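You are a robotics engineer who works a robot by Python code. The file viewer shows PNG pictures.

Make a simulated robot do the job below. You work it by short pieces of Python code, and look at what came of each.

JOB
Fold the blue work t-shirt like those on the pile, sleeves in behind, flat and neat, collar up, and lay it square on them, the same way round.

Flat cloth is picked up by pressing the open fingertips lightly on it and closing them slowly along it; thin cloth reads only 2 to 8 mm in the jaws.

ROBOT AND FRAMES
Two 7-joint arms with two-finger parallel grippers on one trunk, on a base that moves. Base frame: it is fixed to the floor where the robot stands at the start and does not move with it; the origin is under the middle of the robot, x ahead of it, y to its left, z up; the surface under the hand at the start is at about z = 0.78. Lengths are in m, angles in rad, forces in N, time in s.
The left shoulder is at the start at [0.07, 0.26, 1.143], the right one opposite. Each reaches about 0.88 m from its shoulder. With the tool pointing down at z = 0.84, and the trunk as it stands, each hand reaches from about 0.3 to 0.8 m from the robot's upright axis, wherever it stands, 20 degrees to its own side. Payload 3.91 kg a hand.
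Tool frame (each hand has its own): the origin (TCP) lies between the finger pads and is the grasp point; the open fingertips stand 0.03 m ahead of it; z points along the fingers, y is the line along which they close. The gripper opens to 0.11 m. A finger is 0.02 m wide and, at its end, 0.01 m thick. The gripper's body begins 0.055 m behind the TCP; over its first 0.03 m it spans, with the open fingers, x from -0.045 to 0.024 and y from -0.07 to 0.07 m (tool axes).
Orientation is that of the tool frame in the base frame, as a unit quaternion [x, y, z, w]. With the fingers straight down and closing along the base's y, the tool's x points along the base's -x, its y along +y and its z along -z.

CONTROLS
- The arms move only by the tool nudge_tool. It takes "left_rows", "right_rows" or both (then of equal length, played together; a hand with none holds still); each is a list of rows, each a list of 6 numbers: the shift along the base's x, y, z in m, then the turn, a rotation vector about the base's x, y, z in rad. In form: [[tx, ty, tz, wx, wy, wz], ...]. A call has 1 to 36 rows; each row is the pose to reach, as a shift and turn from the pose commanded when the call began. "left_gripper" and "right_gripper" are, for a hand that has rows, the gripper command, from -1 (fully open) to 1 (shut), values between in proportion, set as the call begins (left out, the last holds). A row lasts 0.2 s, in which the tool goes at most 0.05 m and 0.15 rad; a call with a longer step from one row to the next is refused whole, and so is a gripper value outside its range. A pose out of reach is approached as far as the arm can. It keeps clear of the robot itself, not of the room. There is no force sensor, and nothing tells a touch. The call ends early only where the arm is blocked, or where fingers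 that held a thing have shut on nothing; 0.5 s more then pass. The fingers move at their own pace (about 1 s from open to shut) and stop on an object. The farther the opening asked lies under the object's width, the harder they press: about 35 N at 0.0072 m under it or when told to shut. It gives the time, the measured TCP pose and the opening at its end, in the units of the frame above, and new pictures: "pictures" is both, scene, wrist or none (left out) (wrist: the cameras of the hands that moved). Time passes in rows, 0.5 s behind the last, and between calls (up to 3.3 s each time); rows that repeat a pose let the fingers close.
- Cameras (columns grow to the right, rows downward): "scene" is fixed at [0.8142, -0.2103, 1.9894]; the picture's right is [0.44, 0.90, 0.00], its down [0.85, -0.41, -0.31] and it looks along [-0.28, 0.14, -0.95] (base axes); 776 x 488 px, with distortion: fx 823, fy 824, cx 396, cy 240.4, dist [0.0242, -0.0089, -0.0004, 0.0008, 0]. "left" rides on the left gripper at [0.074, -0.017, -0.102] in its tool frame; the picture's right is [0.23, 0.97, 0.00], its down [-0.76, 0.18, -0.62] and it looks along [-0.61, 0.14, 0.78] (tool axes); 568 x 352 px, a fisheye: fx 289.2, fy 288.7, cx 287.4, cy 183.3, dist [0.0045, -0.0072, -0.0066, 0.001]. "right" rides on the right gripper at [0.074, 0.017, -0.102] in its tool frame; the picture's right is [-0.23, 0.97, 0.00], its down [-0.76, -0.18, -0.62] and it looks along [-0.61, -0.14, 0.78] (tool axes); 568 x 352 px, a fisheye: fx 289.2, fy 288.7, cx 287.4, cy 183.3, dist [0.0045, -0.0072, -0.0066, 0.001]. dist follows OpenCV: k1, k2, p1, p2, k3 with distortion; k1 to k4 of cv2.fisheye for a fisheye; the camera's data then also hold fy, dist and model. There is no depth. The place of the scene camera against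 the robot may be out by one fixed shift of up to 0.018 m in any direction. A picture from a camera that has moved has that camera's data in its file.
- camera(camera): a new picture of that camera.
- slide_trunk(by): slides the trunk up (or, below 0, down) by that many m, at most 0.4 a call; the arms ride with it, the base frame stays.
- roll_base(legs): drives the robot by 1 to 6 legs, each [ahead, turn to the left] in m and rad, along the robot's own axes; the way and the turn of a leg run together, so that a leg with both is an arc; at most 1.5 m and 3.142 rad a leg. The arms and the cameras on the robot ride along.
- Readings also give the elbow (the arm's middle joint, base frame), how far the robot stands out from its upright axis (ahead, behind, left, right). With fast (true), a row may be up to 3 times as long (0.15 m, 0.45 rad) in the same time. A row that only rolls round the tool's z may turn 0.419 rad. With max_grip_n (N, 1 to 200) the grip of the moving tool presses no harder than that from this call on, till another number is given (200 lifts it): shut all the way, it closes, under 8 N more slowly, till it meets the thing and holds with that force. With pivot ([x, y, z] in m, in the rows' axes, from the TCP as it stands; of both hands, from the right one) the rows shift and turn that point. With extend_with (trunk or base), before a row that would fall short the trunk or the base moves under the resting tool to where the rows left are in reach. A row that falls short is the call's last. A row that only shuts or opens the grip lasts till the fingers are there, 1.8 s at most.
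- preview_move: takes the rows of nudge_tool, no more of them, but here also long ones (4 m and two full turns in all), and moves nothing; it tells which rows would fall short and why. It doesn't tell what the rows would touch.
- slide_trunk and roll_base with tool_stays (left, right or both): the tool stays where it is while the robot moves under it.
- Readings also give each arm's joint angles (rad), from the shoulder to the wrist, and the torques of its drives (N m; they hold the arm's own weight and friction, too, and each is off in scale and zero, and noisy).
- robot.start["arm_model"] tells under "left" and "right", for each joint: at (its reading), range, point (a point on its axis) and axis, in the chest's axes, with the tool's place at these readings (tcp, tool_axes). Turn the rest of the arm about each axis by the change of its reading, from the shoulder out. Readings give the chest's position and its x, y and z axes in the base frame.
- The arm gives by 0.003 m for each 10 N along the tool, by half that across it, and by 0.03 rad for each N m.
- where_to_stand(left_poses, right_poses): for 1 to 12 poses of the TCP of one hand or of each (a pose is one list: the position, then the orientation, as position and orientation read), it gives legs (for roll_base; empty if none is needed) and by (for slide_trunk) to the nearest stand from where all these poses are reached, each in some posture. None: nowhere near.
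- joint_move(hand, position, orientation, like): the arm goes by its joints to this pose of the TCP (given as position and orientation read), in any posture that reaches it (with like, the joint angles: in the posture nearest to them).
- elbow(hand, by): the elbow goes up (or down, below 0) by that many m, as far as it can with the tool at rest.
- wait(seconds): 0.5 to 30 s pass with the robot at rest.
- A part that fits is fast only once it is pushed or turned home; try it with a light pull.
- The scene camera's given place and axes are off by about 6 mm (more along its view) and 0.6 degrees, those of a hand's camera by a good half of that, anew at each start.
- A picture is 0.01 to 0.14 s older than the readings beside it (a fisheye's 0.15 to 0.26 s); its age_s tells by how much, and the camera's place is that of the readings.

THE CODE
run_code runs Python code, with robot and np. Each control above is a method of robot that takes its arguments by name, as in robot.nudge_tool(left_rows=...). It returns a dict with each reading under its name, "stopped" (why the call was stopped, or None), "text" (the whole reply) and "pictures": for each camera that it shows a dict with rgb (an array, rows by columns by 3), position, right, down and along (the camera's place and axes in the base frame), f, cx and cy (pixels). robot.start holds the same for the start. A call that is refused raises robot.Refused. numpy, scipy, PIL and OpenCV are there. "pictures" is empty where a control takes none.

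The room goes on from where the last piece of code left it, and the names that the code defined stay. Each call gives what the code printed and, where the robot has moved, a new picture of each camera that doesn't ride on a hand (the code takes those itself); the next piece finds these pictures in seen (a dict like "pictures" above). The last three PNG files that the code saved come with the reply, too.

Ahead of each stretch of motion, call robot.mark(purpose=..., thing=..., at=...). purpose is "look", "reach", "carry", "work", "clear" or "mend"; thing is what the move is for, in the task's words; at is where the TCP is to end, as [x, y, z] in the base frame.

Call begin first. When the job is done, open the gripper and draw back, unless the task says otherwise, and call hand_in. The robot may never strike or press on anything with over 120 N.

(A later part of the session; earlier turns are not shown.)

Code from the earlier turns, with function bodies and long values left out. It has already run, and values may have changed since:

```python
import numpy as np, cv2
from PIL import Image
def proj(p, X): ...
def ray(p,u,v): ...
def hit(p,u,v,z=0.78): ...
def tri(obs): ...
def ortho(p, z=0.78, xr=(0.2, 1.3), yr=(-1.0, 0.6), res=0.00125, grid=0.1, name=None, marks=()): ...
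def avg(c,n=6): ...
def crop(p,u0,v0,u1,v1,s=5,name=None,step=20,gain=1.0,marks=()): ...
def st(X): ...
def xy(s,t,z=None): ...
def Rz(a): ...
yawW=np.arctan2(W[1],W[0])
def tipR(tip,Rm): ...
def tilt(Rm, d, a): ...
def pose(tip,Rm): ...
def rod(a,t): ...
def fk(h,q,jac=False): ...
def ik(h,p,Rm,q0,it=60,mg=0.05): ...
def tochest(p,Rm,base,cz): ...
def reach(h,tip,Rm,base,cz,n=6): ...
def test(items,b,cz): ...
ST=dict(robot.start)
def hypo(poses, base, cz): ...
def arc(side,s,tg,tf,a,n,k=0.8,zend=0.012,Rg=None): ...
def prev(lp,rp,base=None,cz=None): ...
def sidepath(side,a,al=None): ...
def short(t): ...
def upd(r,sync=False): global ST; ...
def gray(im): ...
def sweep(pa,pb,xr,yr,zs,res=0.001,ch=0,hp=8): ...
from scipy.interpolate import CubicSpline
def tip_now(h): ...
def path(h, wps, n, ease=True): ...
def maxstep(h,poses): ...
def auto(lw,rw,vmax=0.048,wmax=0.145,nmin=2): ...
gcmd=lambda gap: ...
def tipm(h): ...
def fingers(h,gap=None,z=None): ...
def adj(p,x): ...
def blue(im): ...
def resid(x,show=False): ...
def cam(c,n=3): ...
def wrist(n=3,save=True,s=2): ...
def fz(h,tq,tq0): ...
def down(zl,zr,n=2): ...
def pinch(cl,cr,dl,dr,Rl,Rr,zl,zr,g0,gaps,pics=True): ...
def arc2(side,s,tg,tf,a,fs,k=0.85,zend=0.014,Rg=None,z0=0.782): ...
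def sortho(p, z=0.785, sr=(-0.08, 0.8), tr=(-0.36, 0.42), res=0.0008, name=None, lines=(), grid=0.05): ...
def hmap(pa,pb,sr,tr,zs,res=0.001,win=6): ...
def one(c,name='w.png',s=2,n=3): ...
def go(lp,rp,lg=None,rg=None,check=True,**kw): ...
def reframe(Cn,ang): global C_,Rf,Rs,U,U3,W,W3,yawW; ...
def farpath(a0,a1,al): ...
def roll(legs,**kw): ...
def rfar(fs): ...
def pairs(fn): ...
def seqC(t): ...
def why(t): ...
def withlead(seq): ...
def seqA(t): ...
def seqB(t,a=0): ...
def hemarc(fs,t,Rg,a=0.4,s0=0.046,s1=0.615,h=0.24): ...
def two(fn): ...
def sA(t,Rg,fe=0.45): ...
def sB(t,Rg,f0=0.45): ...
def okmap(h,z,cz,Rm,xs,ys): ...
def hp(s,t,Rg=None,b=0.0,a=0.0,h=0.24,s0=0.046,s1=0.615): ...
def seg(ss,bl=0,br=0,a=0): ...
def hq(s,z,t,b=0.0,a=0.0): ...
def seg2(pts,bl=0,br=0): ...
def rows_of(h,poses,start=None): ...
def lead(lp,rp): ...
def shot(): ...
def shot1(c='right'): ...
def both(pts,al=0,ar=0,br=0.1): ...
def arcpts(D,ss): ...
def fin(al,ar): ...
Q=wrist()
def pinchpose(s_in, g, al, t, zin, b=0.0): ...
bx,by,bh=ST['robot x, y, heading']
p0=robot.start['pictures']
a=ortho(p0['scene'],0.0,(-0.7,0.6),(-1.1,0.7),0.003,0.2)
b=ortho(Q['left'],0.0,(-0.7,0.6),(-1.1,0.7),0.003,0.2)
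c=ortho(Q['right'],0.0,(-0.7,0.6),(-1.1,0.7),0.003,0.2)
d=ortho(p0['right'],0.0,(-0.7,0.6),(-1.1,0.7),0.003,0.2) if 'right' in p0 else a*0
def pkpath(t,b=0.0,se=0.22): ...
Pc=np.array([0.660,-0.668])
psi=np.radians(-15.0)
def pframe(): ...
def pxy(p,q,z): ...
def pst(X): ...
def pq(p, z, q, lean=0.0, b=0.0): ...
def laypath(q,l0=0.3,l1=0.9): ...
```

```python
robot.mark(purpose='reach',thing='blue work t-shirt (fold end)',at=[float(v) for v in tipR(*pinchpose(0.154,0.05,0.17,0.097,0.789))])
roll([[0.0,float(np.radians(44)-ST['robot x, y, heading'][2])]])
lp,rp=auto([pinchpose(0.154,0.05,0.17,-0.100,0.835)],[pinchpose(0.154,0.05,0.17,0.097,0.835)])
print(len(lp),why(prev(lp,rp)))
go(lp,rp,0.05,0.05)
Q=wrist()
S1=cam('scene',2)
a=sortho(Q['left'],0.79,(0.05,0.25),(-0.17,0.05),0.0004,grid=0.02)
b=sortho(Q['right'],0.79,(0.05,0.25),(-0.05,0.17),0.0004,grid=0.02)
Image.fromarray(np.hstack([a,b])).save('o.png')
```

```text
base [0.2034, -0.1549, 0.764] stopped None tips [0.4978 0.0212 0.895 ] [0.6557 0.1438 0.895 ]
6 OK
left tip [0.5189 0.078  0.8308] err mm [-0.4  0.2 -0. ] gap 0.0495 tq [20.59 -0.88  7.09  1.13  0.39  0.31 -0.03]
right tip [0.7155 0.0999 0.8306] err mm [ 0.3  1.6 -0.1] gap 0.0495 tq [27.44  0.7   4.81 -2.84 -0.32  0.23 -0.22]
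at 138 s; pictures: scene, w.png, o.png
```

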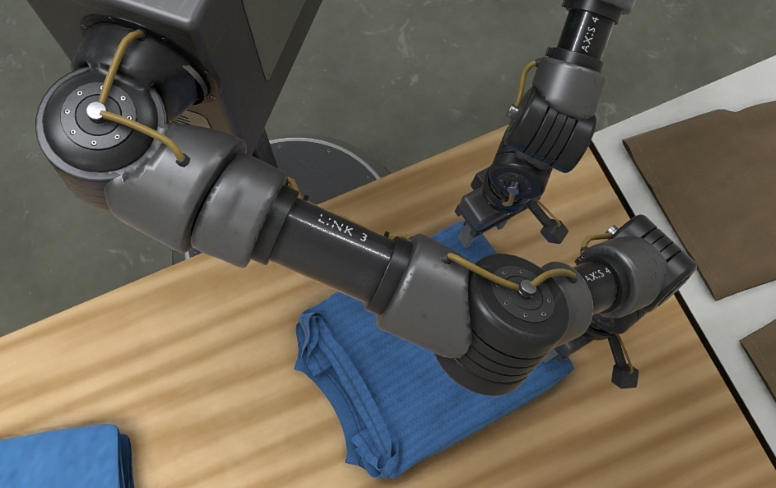

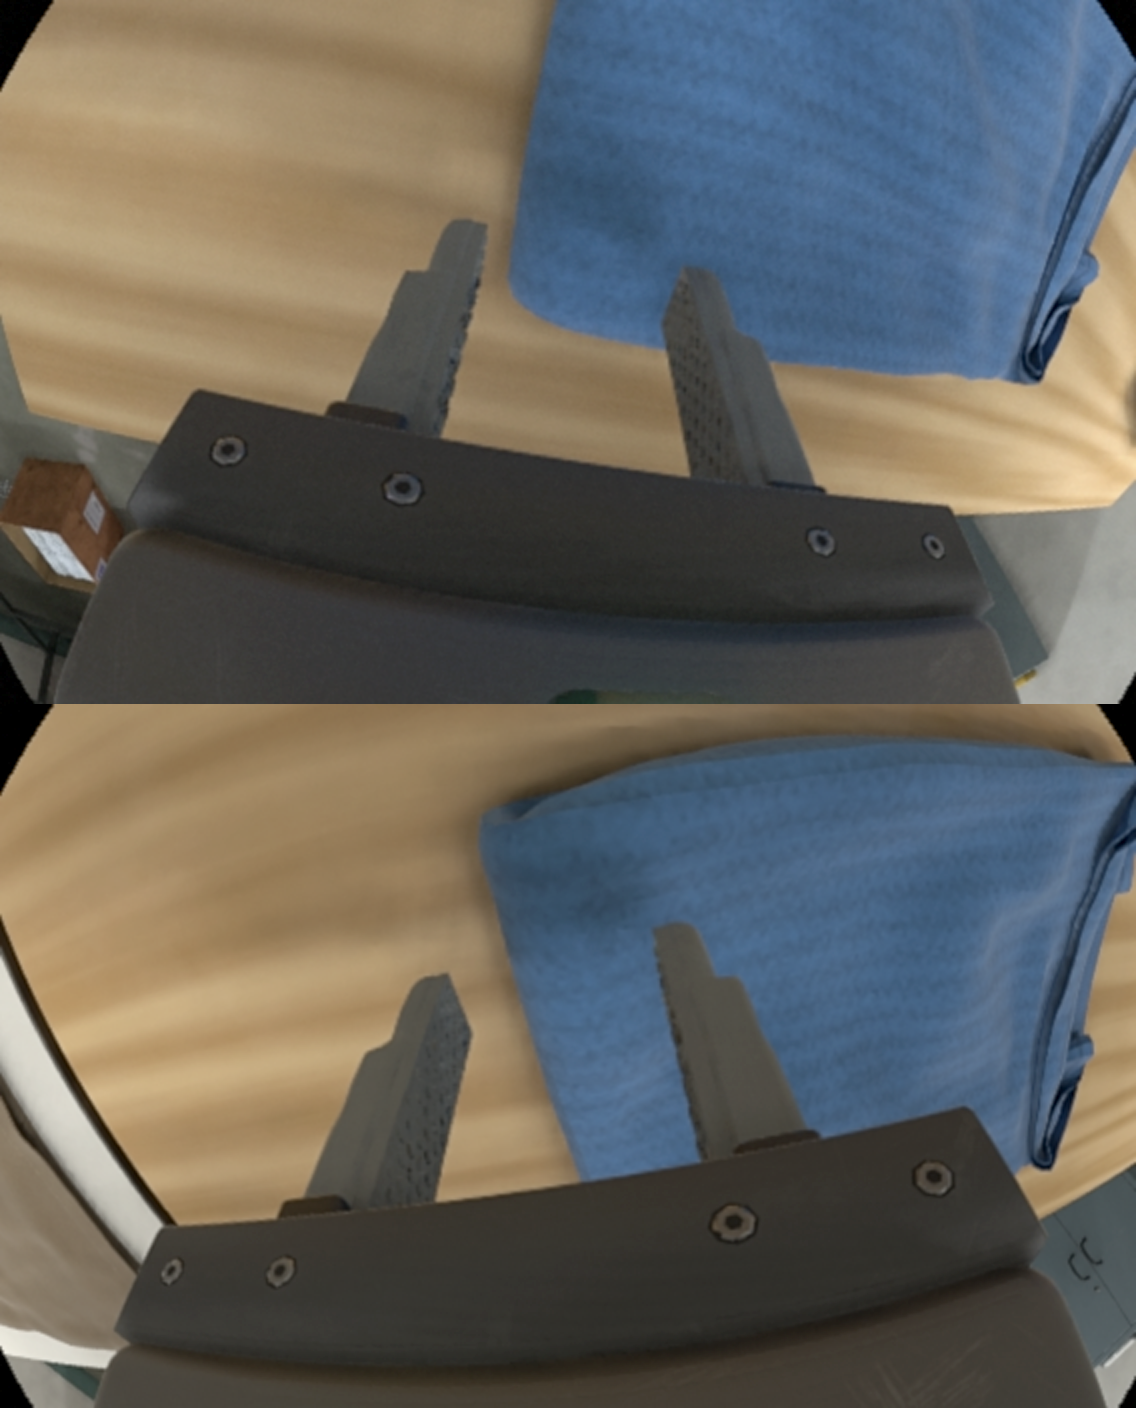

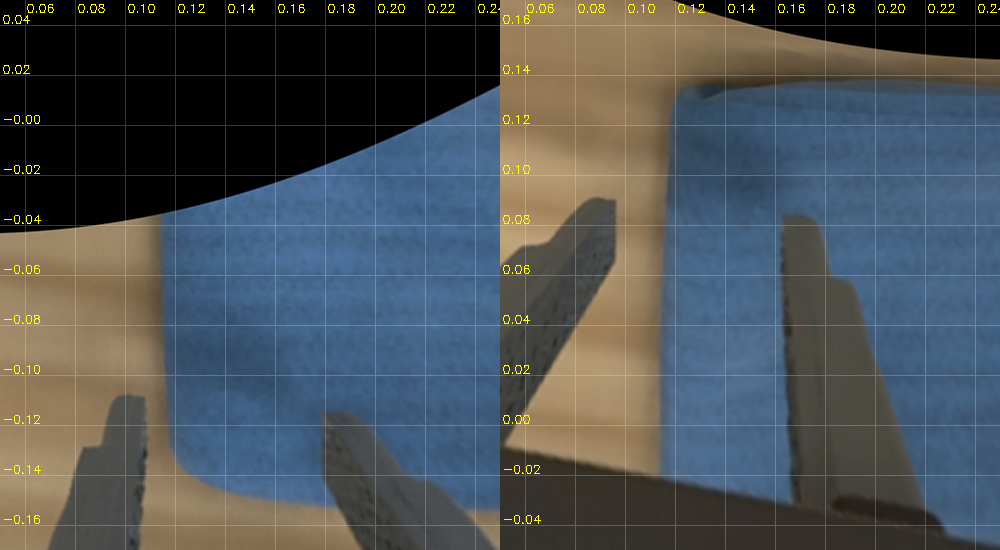

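```python
TL,TR=-0.100,0.097; SI=0.152
lp,rp=auto([pinchpose(SI,0.05,0.17,TL,0.789)],[pinchpose(SI,0.05,0.17,TR,0.789)],vmax=0.02)
go(lp,rp)
Image.fromarray(shot()).save('w.png')
```

```text
left tip [0.5185 0.0804 0.7857] err mm [-0.6  0.5  1. ] gap 0.0495 tq [19.36 -1.52  5.94  0.73  0.34  0.02 -0.01]
right tip [0.7142 0.1015 0.7858] err mm [-0.8  1.3  1. ] gap 0.0495 tq [26.3   1.22  4.7  -1.72 -0.36  0.17 -0.06]
at 139 s; pictures: scene, w.png
```

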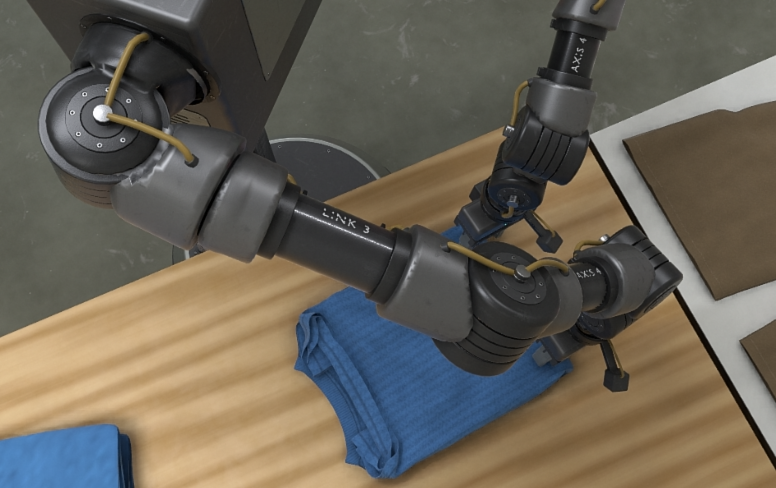

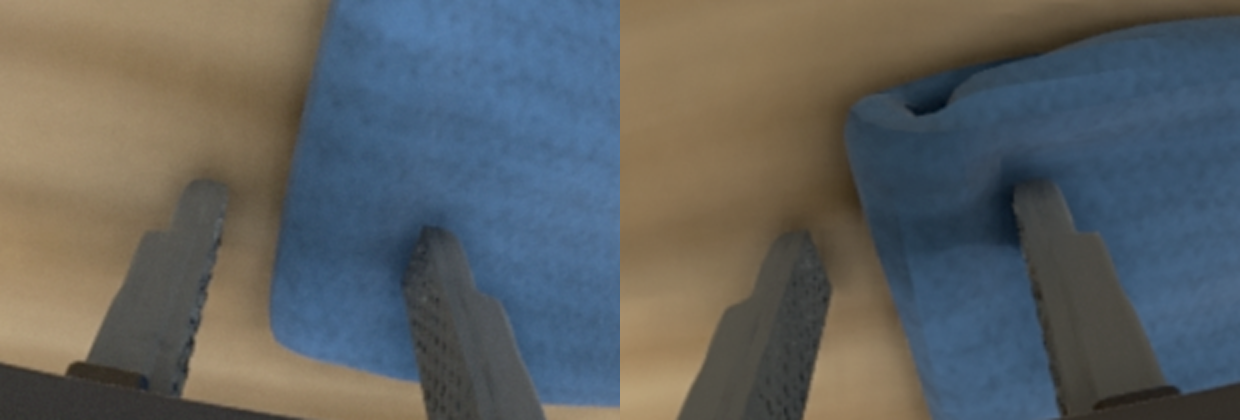

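```python
ims=[]
for g,al in ((0.037,0.21),(0.026,0.27)):
    go([pinchpose(SI,g,al,TL,0.7885)],[pinchpose(SI,g,al,TR,0.7885)],g,g)
    ims.append(shot())
Image.fromarray(np.vstack(ims)).save('w.png')
```

```text
left tip [0.5191 0.0743 0.7855] err mm [-0.6  1.   0.9] gap 0.0367 tq [18.77 -1.1   6.33  1.26  0.47  0.34 -0.06]
right tip [0.7149 0.0952 0.7856] err mm [-0.8  1.4  1. ] gap 0.0367 tq [25.67  0.87  3.39 -3.13 -0.52  0.14 -0.15]
left tip [0.5199 0.0677 0.7858] err mm [-0.4 -0.   0.8] gap 0.0246 tq [19.78 -0.83  6.21  1.39  0.45  0.32 -0.06]
right tip [0.716  0.0898 0.786 ] err mm [-0.2  1.6  1. ] gap 0.0257 tq [25.28  1.4   3.42 -3.03 -0.4   0.02 -0.1 ]
at 141 s; pictures: scene, w.png
```

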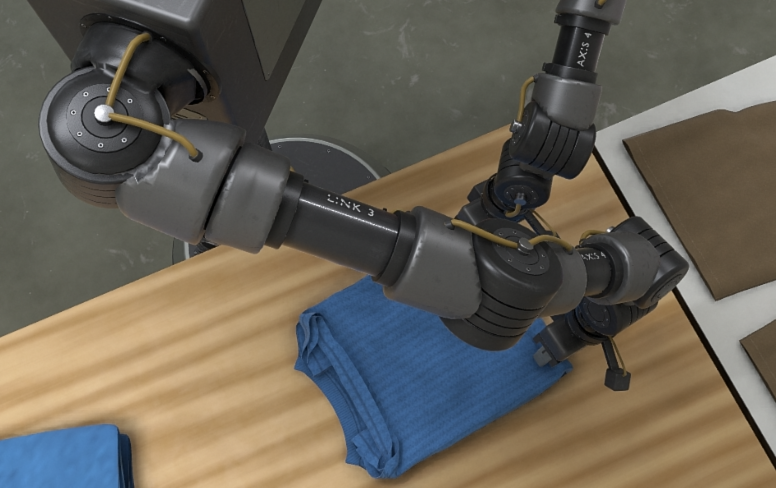

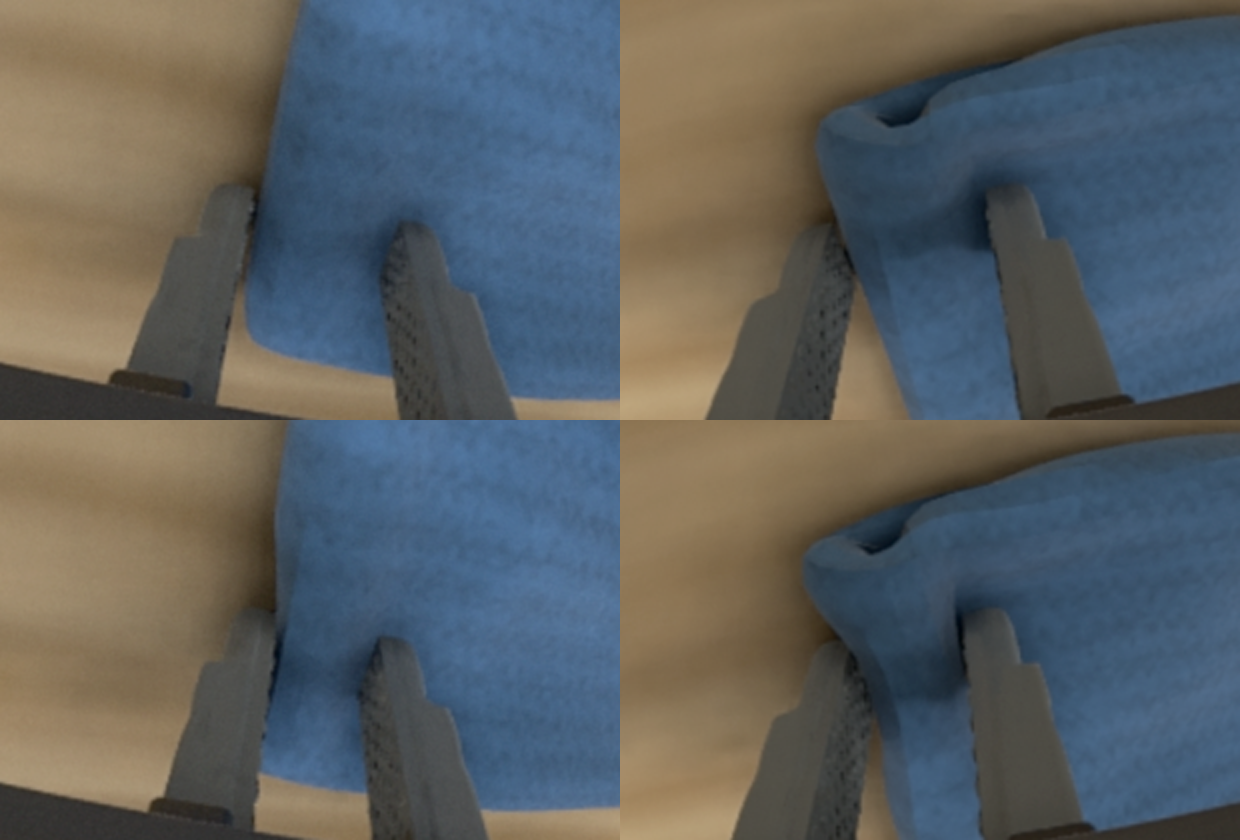

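```python
print(ST['clock'],tipm('left'),tipm('right'),ST['left_finger_gap'],ST['right_finger_gap'])
ims=[]
g,al=0.017,0.35
go([pinchpose(SI,g,al,TL,0.7885)],[pinchpose(SI,g,al,TR,0.7885)],g,g)
ims.append(shot())
Image.fromarray(np.vstack(ims)).save('w.png')
```

```text
140.8 [0.5199 0.0677 0.7858] [0.716  0.0898 0.786 ] 0.0246 0.0257
left tip [0.5204 0.0639 0.7864] err mm [-0.4  0.7  0.8] gap 0.0179 tq [19.74 -2.32  6.22  1.56  0.54  0.47 -0.06]
right tip [0.7166 0.0854 0.7866] err mm [-0.2  1.7  1.1] gap 0.0164 tq [26.13  0.36  2.59 -4.64 -0.56  0.17 -0.08]
at 142 s; pictures: scene, w.png
```

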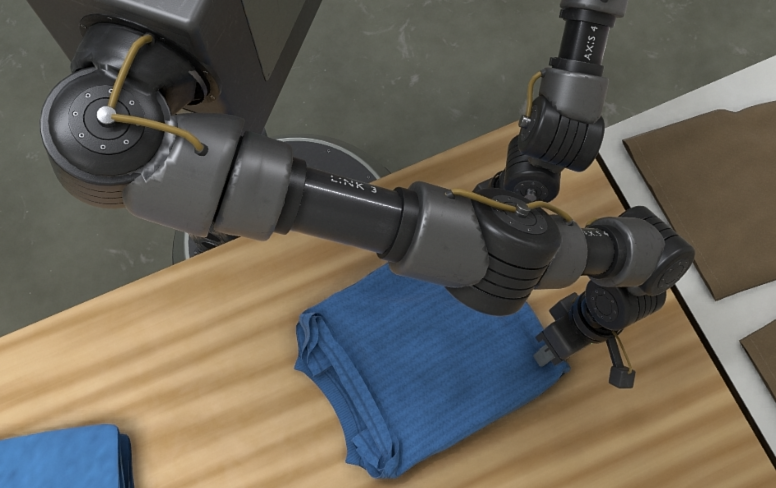

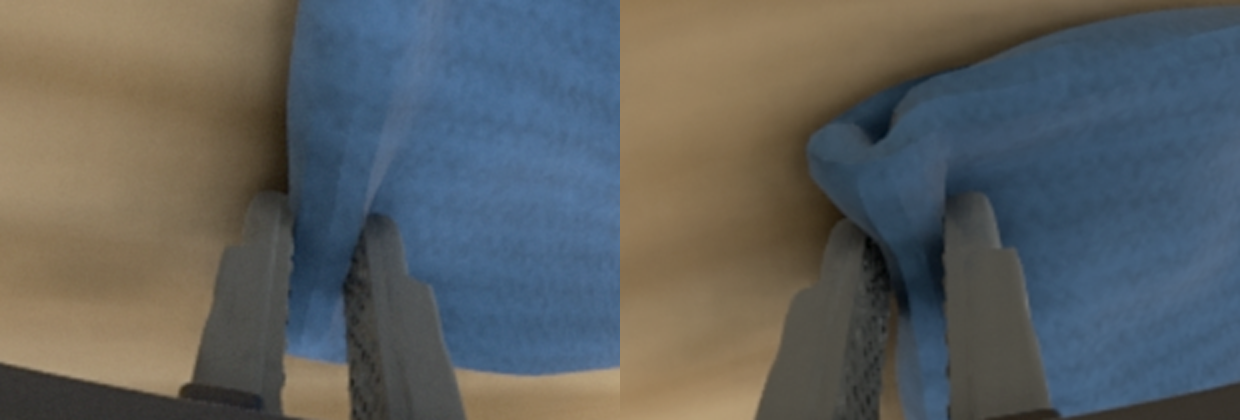

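```python
g,al=0.010,0.38
pl,pr=pinchpose(SI,g,al,TL,0.7885),pinchpose(SI,g,al,TR,0.7885)
go([pl,pl],[pr,pr],0.0,0.0)
Q=wrist()
```

```text
left tip [0.5208 0.0611 0.7878] err mm [-0.4  1.2  1.2] gap 0.0066 tq [19.41 -1.22  5.98  2.16  0.46  0.48  0.04]
right tip [0.7166 0.0823 0.7884] err mm [-0.5  2.   1.7] gap 0.0066 tq [24.1   0.8   1.87 -4.04 -0.61  0.13 -0.14]
at 143 s; pictures: scene, w.png
```

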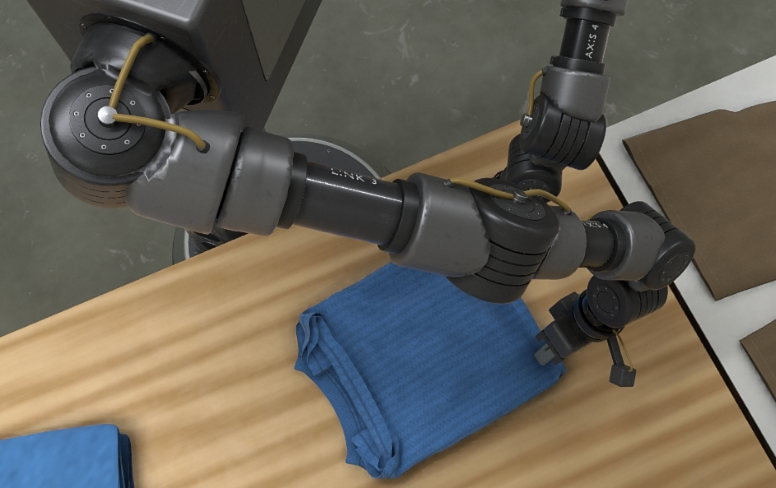

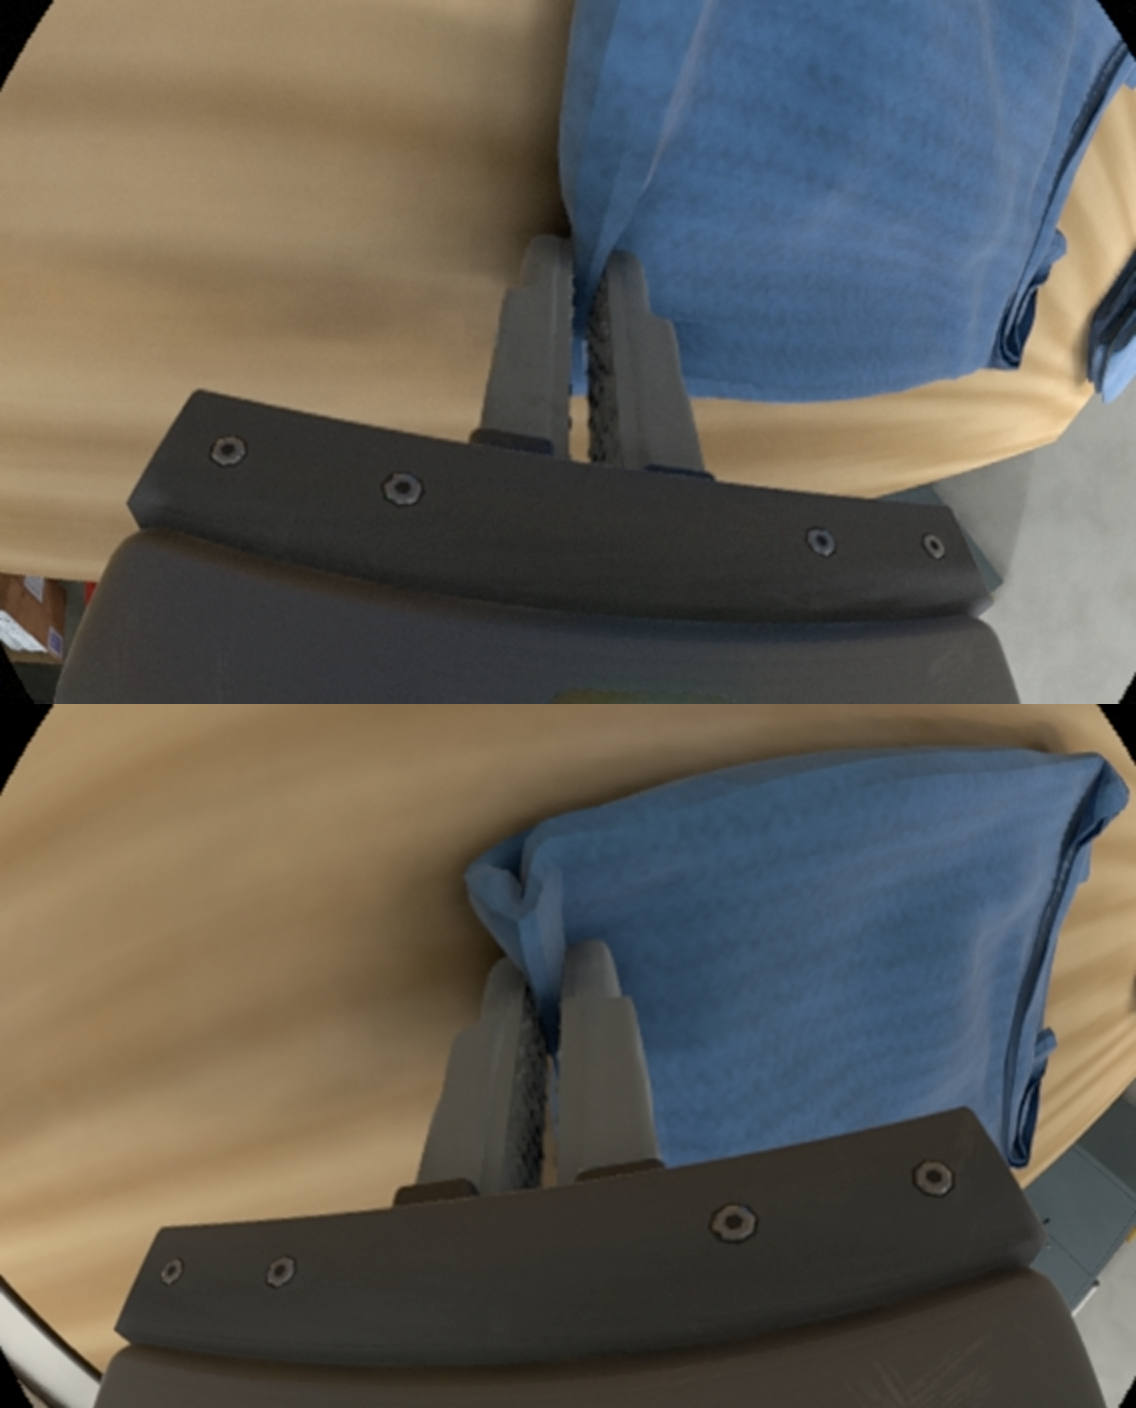

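```python
robot.mark(purpose='carry',thing='folded blue work t-shirt',at=[float(v) for v in tipR(*pq(-0.16,0.855,-0.097,0.8))])
lp,rp=auto([hq(0.158,0.87,TL,0,-0.38)],[hq(0.158,0.87,TR,0,-0.38)],vmax=0.025)
go(lp,rp)
Q=wrist()
```

```text
left tip [0.522  0.0499 0.8701] err mm [-0.2  0.5  0.1] gap 0.0066 tq [21.41 -0.35  7.76  1.78  0.56  0.55 -0.06]
right tip [0.7177 0.0709 0.8703] err mm [-0.5  1.1  0.3] gap 0.0062 tq [27.29  0.66  3.7  -3.42 -0.94  0.22 -0.19]
at 145 s; pictures: scene, w.png
```

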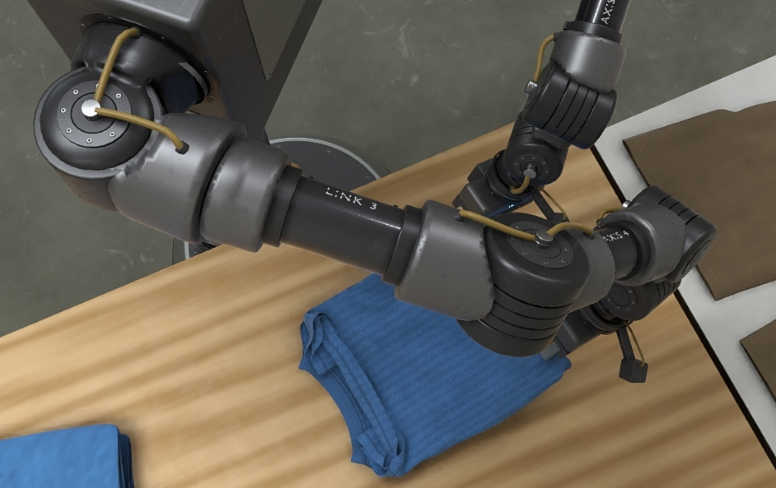

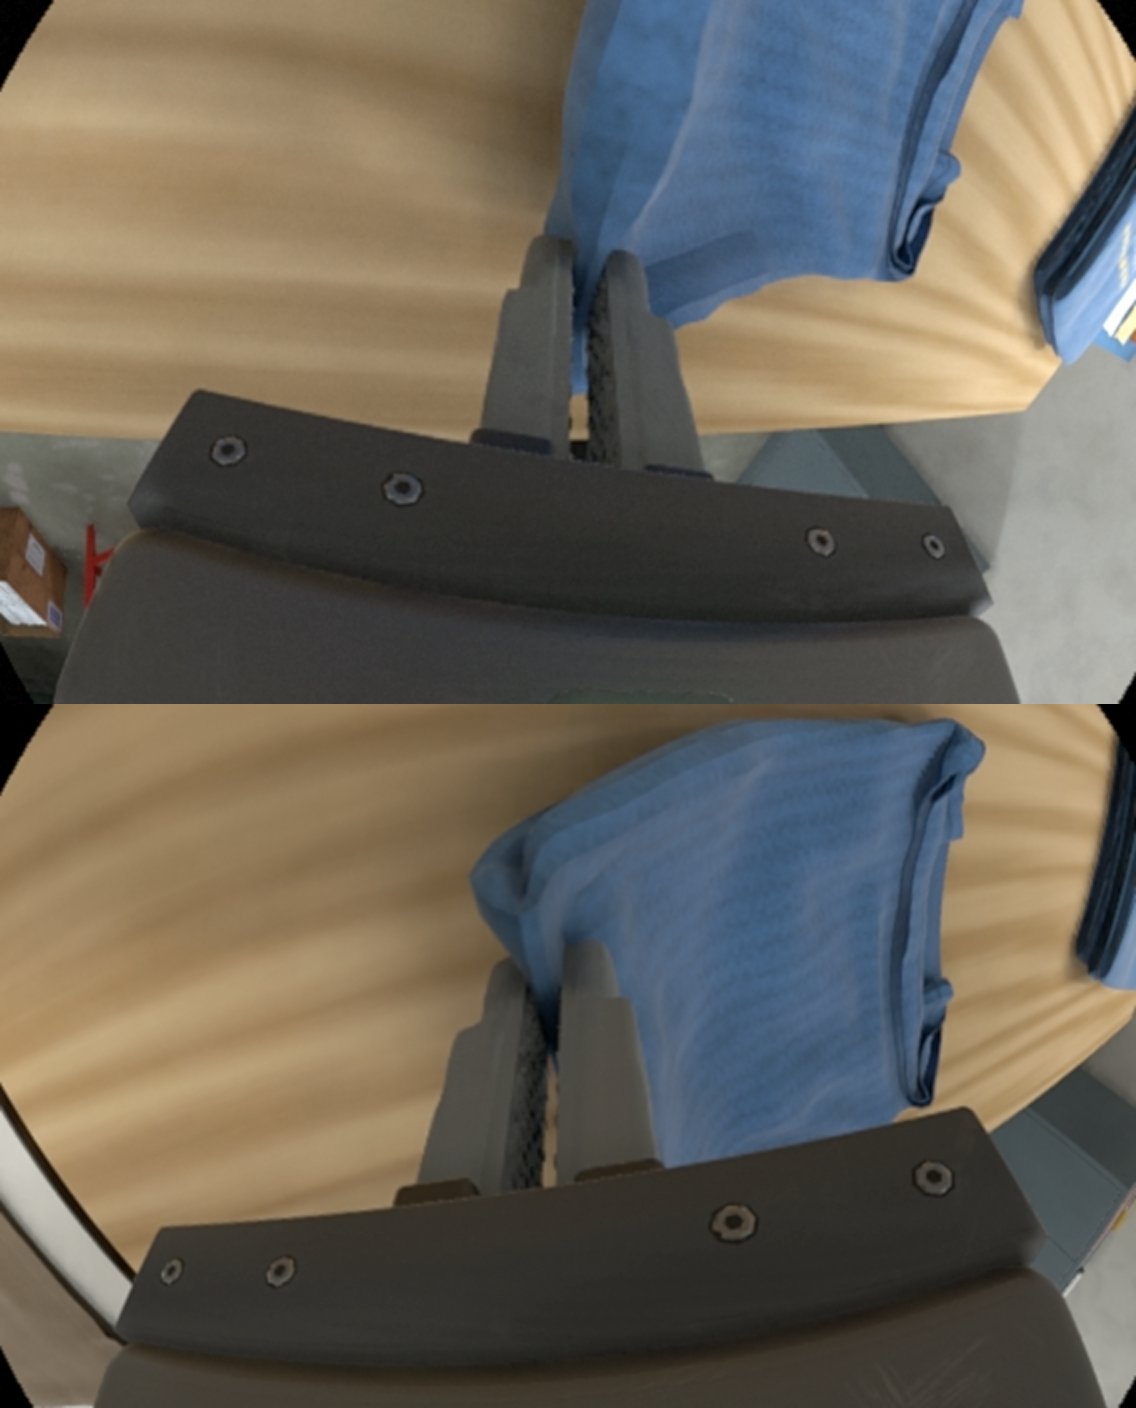

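```python
r=upd(robot.slide_trunk(by=0.10),True)
print(r['stopped'],r['chest position'],tipm('left'),tipm('right'),st(tipm('left')),st(tipm('right')))
lw=[hq(0.19,1.07,TL,0,-0.2),hq(0.22,1.20,TL,0,0.0)]
rw=[hq(0.19,1.07,TR,0,-0.2),hq(0.22,1.20,TR,0,0.0)]
lp,rp=auto(lw,rw,vmax=0.035)
print(len(lp))
go(lp,rp)
Q=wrist()
```

```text
None [0.1979, -0.1553, 1.4242] [0.5221 0.05   0.969 ] [0.7176 0.0717 0.9695] [ 0.1573 -0.1001] [0.1561 0.0966]
9
left tip [ 0.5284 -0.0129  1.2011] err mm [-0.3 -0.6  1.1] gap 0.0066 tq [17.39  7.17  7.35 -2.27  0.03  0.22  0.03]
right tip [0.7242 0.0068 1.2008] err mm [-0.4 -1.3  0.8] gap 0.0062 tq [23.44 -0.15  6.81 -3.68  0.03  0.07 -0.21]
at 152 s; pictures: scene, w.png
```

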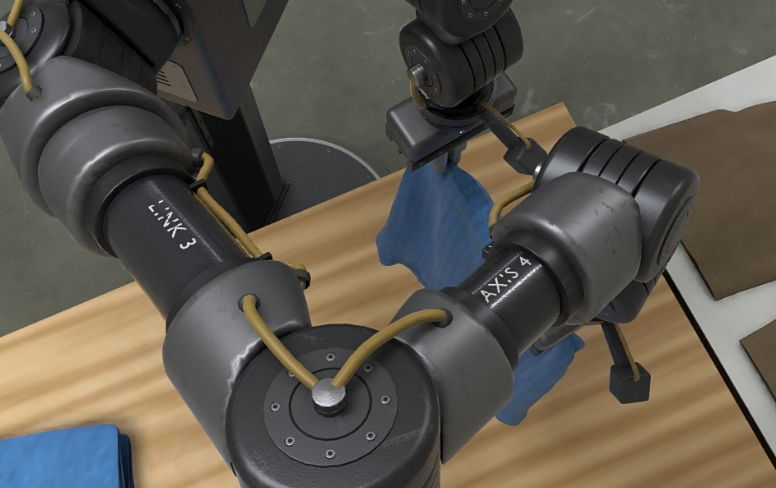

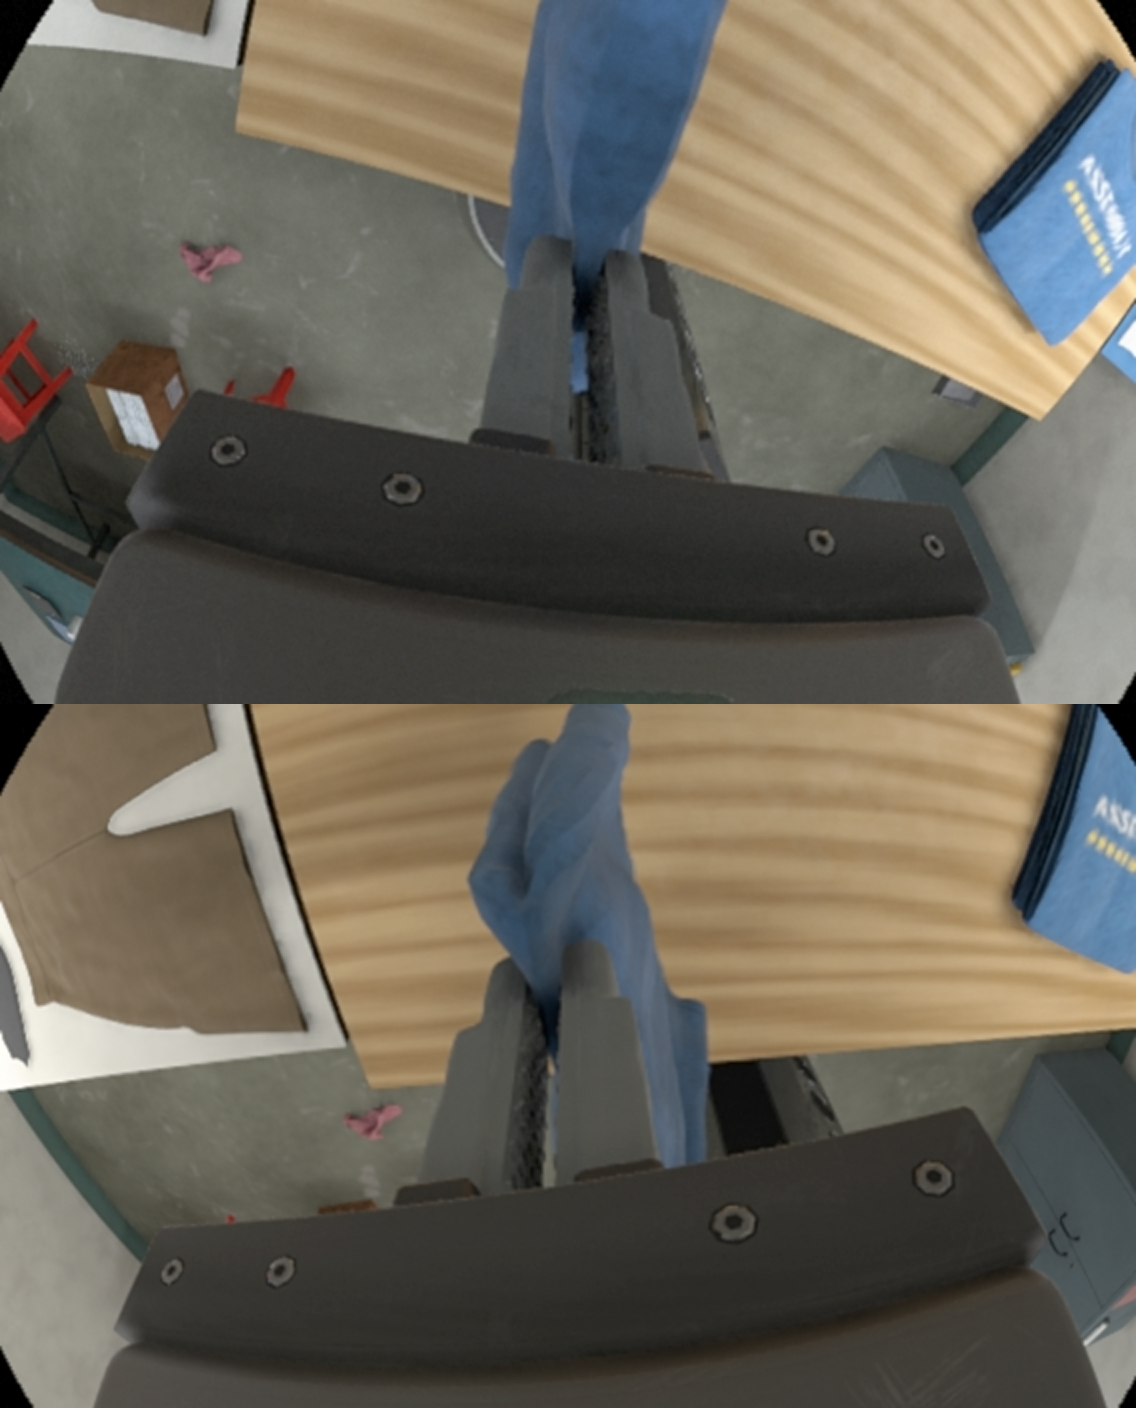

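```python
Qh=Q
for n,c,u,v in (('cab1','left',885,447),('cab2','left',950,465),('cab3','left',845,492),('cabR1','right',1040,1053-704),('cabR2','right',1105,1048-704),('cabR3','right',1000,1120-704),('rag','left',210,260),('box','left',150,345),('red','left',290,370),('wall','left',1005,410)):
    print(n,hit(Q[c],u/2,v/2,0.0))
a=ortho(Q['left'],0.0,(-1.2,0.6),(-1.6,0.8),0.004,0.2)
b=ortho(Q['right'],0.0,(-1.2,0.6),(-1.6,0.8),0.004,0.2)
Image.fromarray(np.hstack([a,b])).save('f.png')
S2=cam('scene',4)
crop(S2,350,130,640,450,4,'c.png',gain=1.3)
print(ST['stands out'])
```

```text
cab1 [-0.397  -1.5772  0.    ]
cab2 [-0.3975 -1.9989  0.    ]
cab3 [-0.6687 -1.5827  0.    ]
cabR1 [-0.3984 -1.5848  0.    ]
cabR2 [-0.4203 -2.0127  0.    ]
cabR3 [-0.7262 -1.5111  0.    ]
rag [-0.3841  0.8095  0.    ]
box [-0.8096  1.0976  0.    ]
red [-0.7284  0.5239  0.    ]
wall [-0.0608 -2.0316  0.    ]
[0.56, 0.28, 0.33, 0.52]
at 152 s; pictures: f.png, c.png
```

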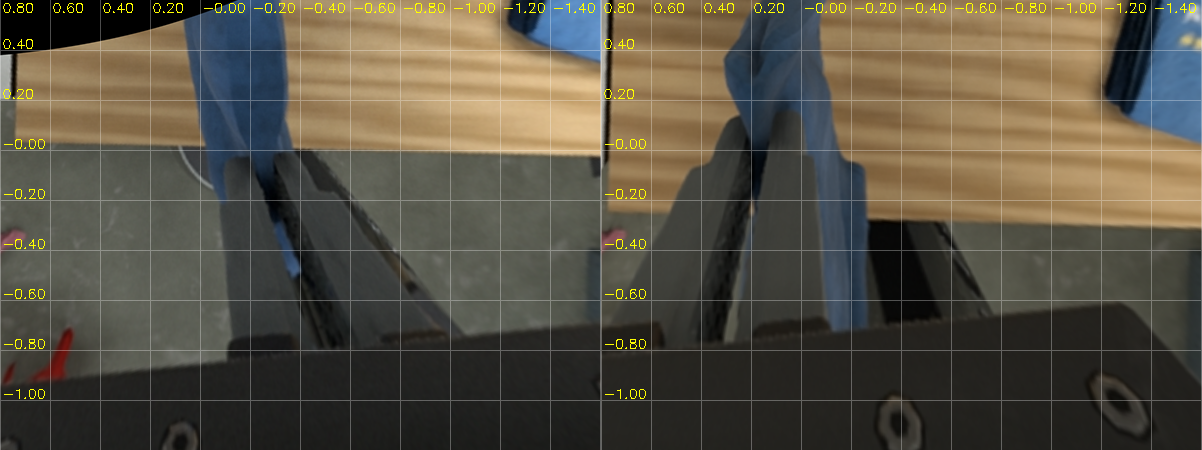

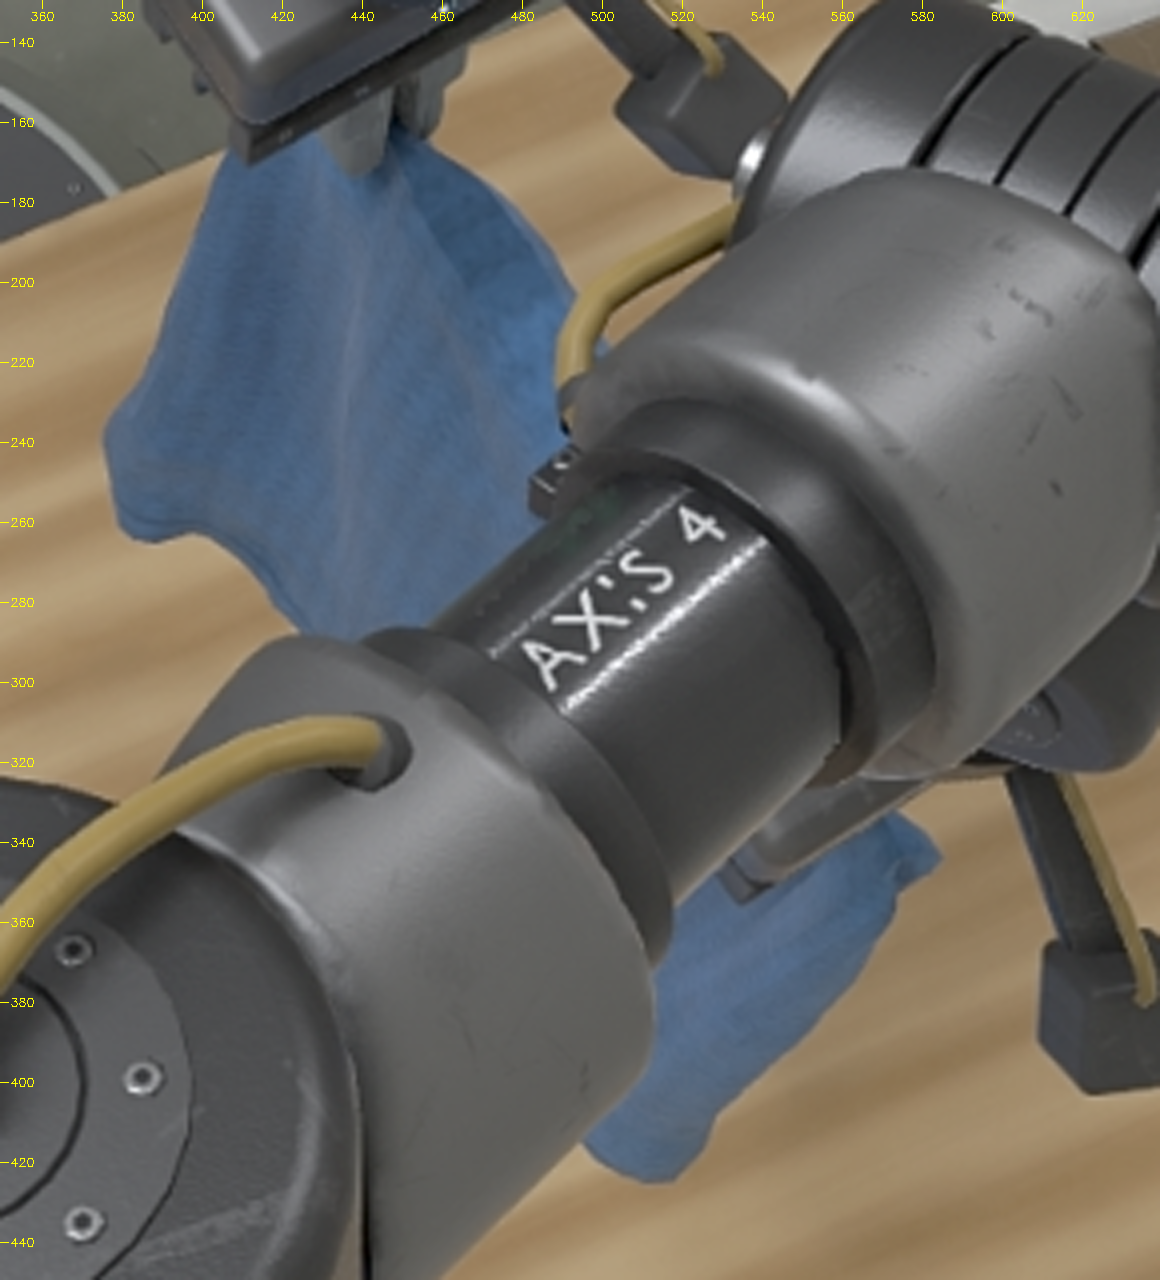

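```python
HW=0.0985
def pair(mid,z,hd,lean,hw=None):
    # hd: heading that the shirt's front faces; returns left, right fingertip poses
    hw=hw or HW
    B=np.array([-np.sin(hd),np.cos(hd),0]); M=np.array([mid[0],mid[1],z])
    Rm=Rz(hd-(yawW+np.pi/2))*hq(0,0,0,0,lean)[1]
    return (M+hw*B,Rm),(M-hw*B,Rm)
def pairpath(keys,n,ease=True):
    # keys: rows of (x,y,z,hd,lean), the first is the present one
    K=np.array(keys,float); d=np.array([max(np.linalg.norm(K[i+1,:3]-K[i,:3]),0.3*np.abs(K[i+1,3:]-K[i,3:]).max(),1e-4) for i in range(len(K)-1)])
    k=np.r_[0,np.cumsum(d)]/d.sum(); k[-1]=1
    f=np.arange(1,n+1)/n
    if ease: f=np.clip(0.4*f+0.6*(0.5-0.5*np.cos(np.pi*f)),0,1)
    V=CubicSpline(k,K,bc_type='natural')(f) if len(K)>2 else K[0]+f[:,None]*(K[1]-K[0])
    PP=[pair(v[:2],v[2],v[3],v[4]) for v in V]
    return [p[0] for p in PP],[p[1] for p in PP]
m0=(tip_now('left')[0]+tip_now('right')[0])/2
k0=[m0[0],m0[1],m0[2],yawW+np.pi/2,0.0]
print(pair(m0,m0[2],k0[3],0)[0][0],tip_now('left')[0])
bx,by,bh=ST['robot x, y, heading']
m1=np.array([bx,by])+Rz(bh).apply([0.52,0.02,0])[:2]
k1=[m1[0],m1[1],1.235,bh+np.radians(7),0.35]
lp,rp=pairpath([k0,k1],12)
print(why(prev(lp,rp)),maxstep('left',lp),maxstep('right',rp))
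```

```text
[ 0.5287 -0.0123  1.2   ] [ 0.5287 -0.0123  1.2   ]
OK (np.float64(0.032575073393388256), 0.09573165613750664) (np.float64(0.019098448747417715), 0.09573165613750664)
at 152 s; pictures: scene
```

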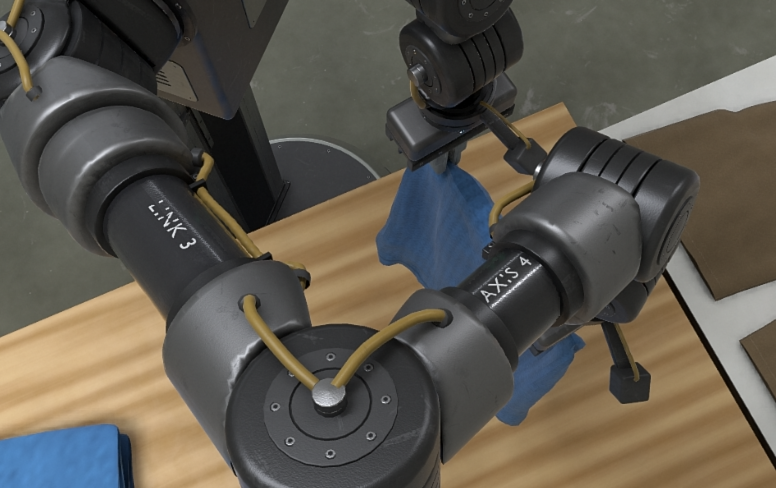

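```python
go(lp,rp)
Q=wrist()
S3=cam('scene',4)
crop(S3,400,60,776,420,3,'c.png',gain=1.3)
def laypath(q,l0=0.3,l1=0.9):
    return [pq(0.05,1.23,q,l0*0.8),pq(0.21,1.19,q,l0),pq(0.12,1.13,q,l0),pq(0.0,1.03,q,(l0+l1)/2),pq(-0.1,0.92,q,l1),pq(-0.16,0.85,q,l1),pq(-0.2,0.86,q,l1),pq(-0.19,0.98,q,l1-0.2)]
for base in [(0.05,-0.45,-22),(0.03,-0.47,-20),(0.05,-0.5,-17),(0.02,-0.5,-17),(0.03,-0.43,-24)]:
  for cz,l0,l1 in ((1.4242,0.8,0.8),(1.4242,0.9,0.9)):
    print(base,cz,l0,l1,why(prev(laypath(HW,l0,l1),laypath(-HW,l0,l1),(base[0],base[1],np.radians(base[2])),cz)))
print(ST['chest position'])
```

```text
left tip [0.4885 0.2813 1.2359] err mm [-0.3 -0.3  0.9] gap 0.0062 tq [20.57  2.6   6.69 -2.45 -0.38 -0.05 -0.01]
right tip [0.6415 0.1559 1.2362] err mm [ 0.2 -1.1  1.2] gap 0.0062 tq [23.57  2.74  6.31 -4.39  0.11 -0.16 -0.13]
(0.05, -0.45, -22) 1.4242 0.8 0.8 OK
(0.05, -0.45, -22) 1.4242 0.9 0.9 OK
(0.03, -0.47, -20) 1.4242 0.8 0.8 r:2(joint 3 at its end (1  0.006)
(0.03, -0.47, -20) 1.4242 0.9 0.9 OK
(0.05, -0.5, -17) 1.4242 0.8 0.8 OK
(0.05, -0.5, -17) 1.4242 0.9 0.9 OK
(0.02, -0.5, -17) 1.4242 0.8 0.8 OK
(0.02, -0.5, -17) 1.4242 0.9 0.9 OK
(0.03, -0.43, -24) 1.4242 0.8 0.8 r:2(joint 3 at its end (1  0.03)
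(0.03, -0.43, -24) 1.4242 0.9 0.9 r:2(joint 3 at its end (1  0.012)
[0.1986, -0.1558, 1.4222]
at 156 s; pictures: scene, w.png, c.png
```

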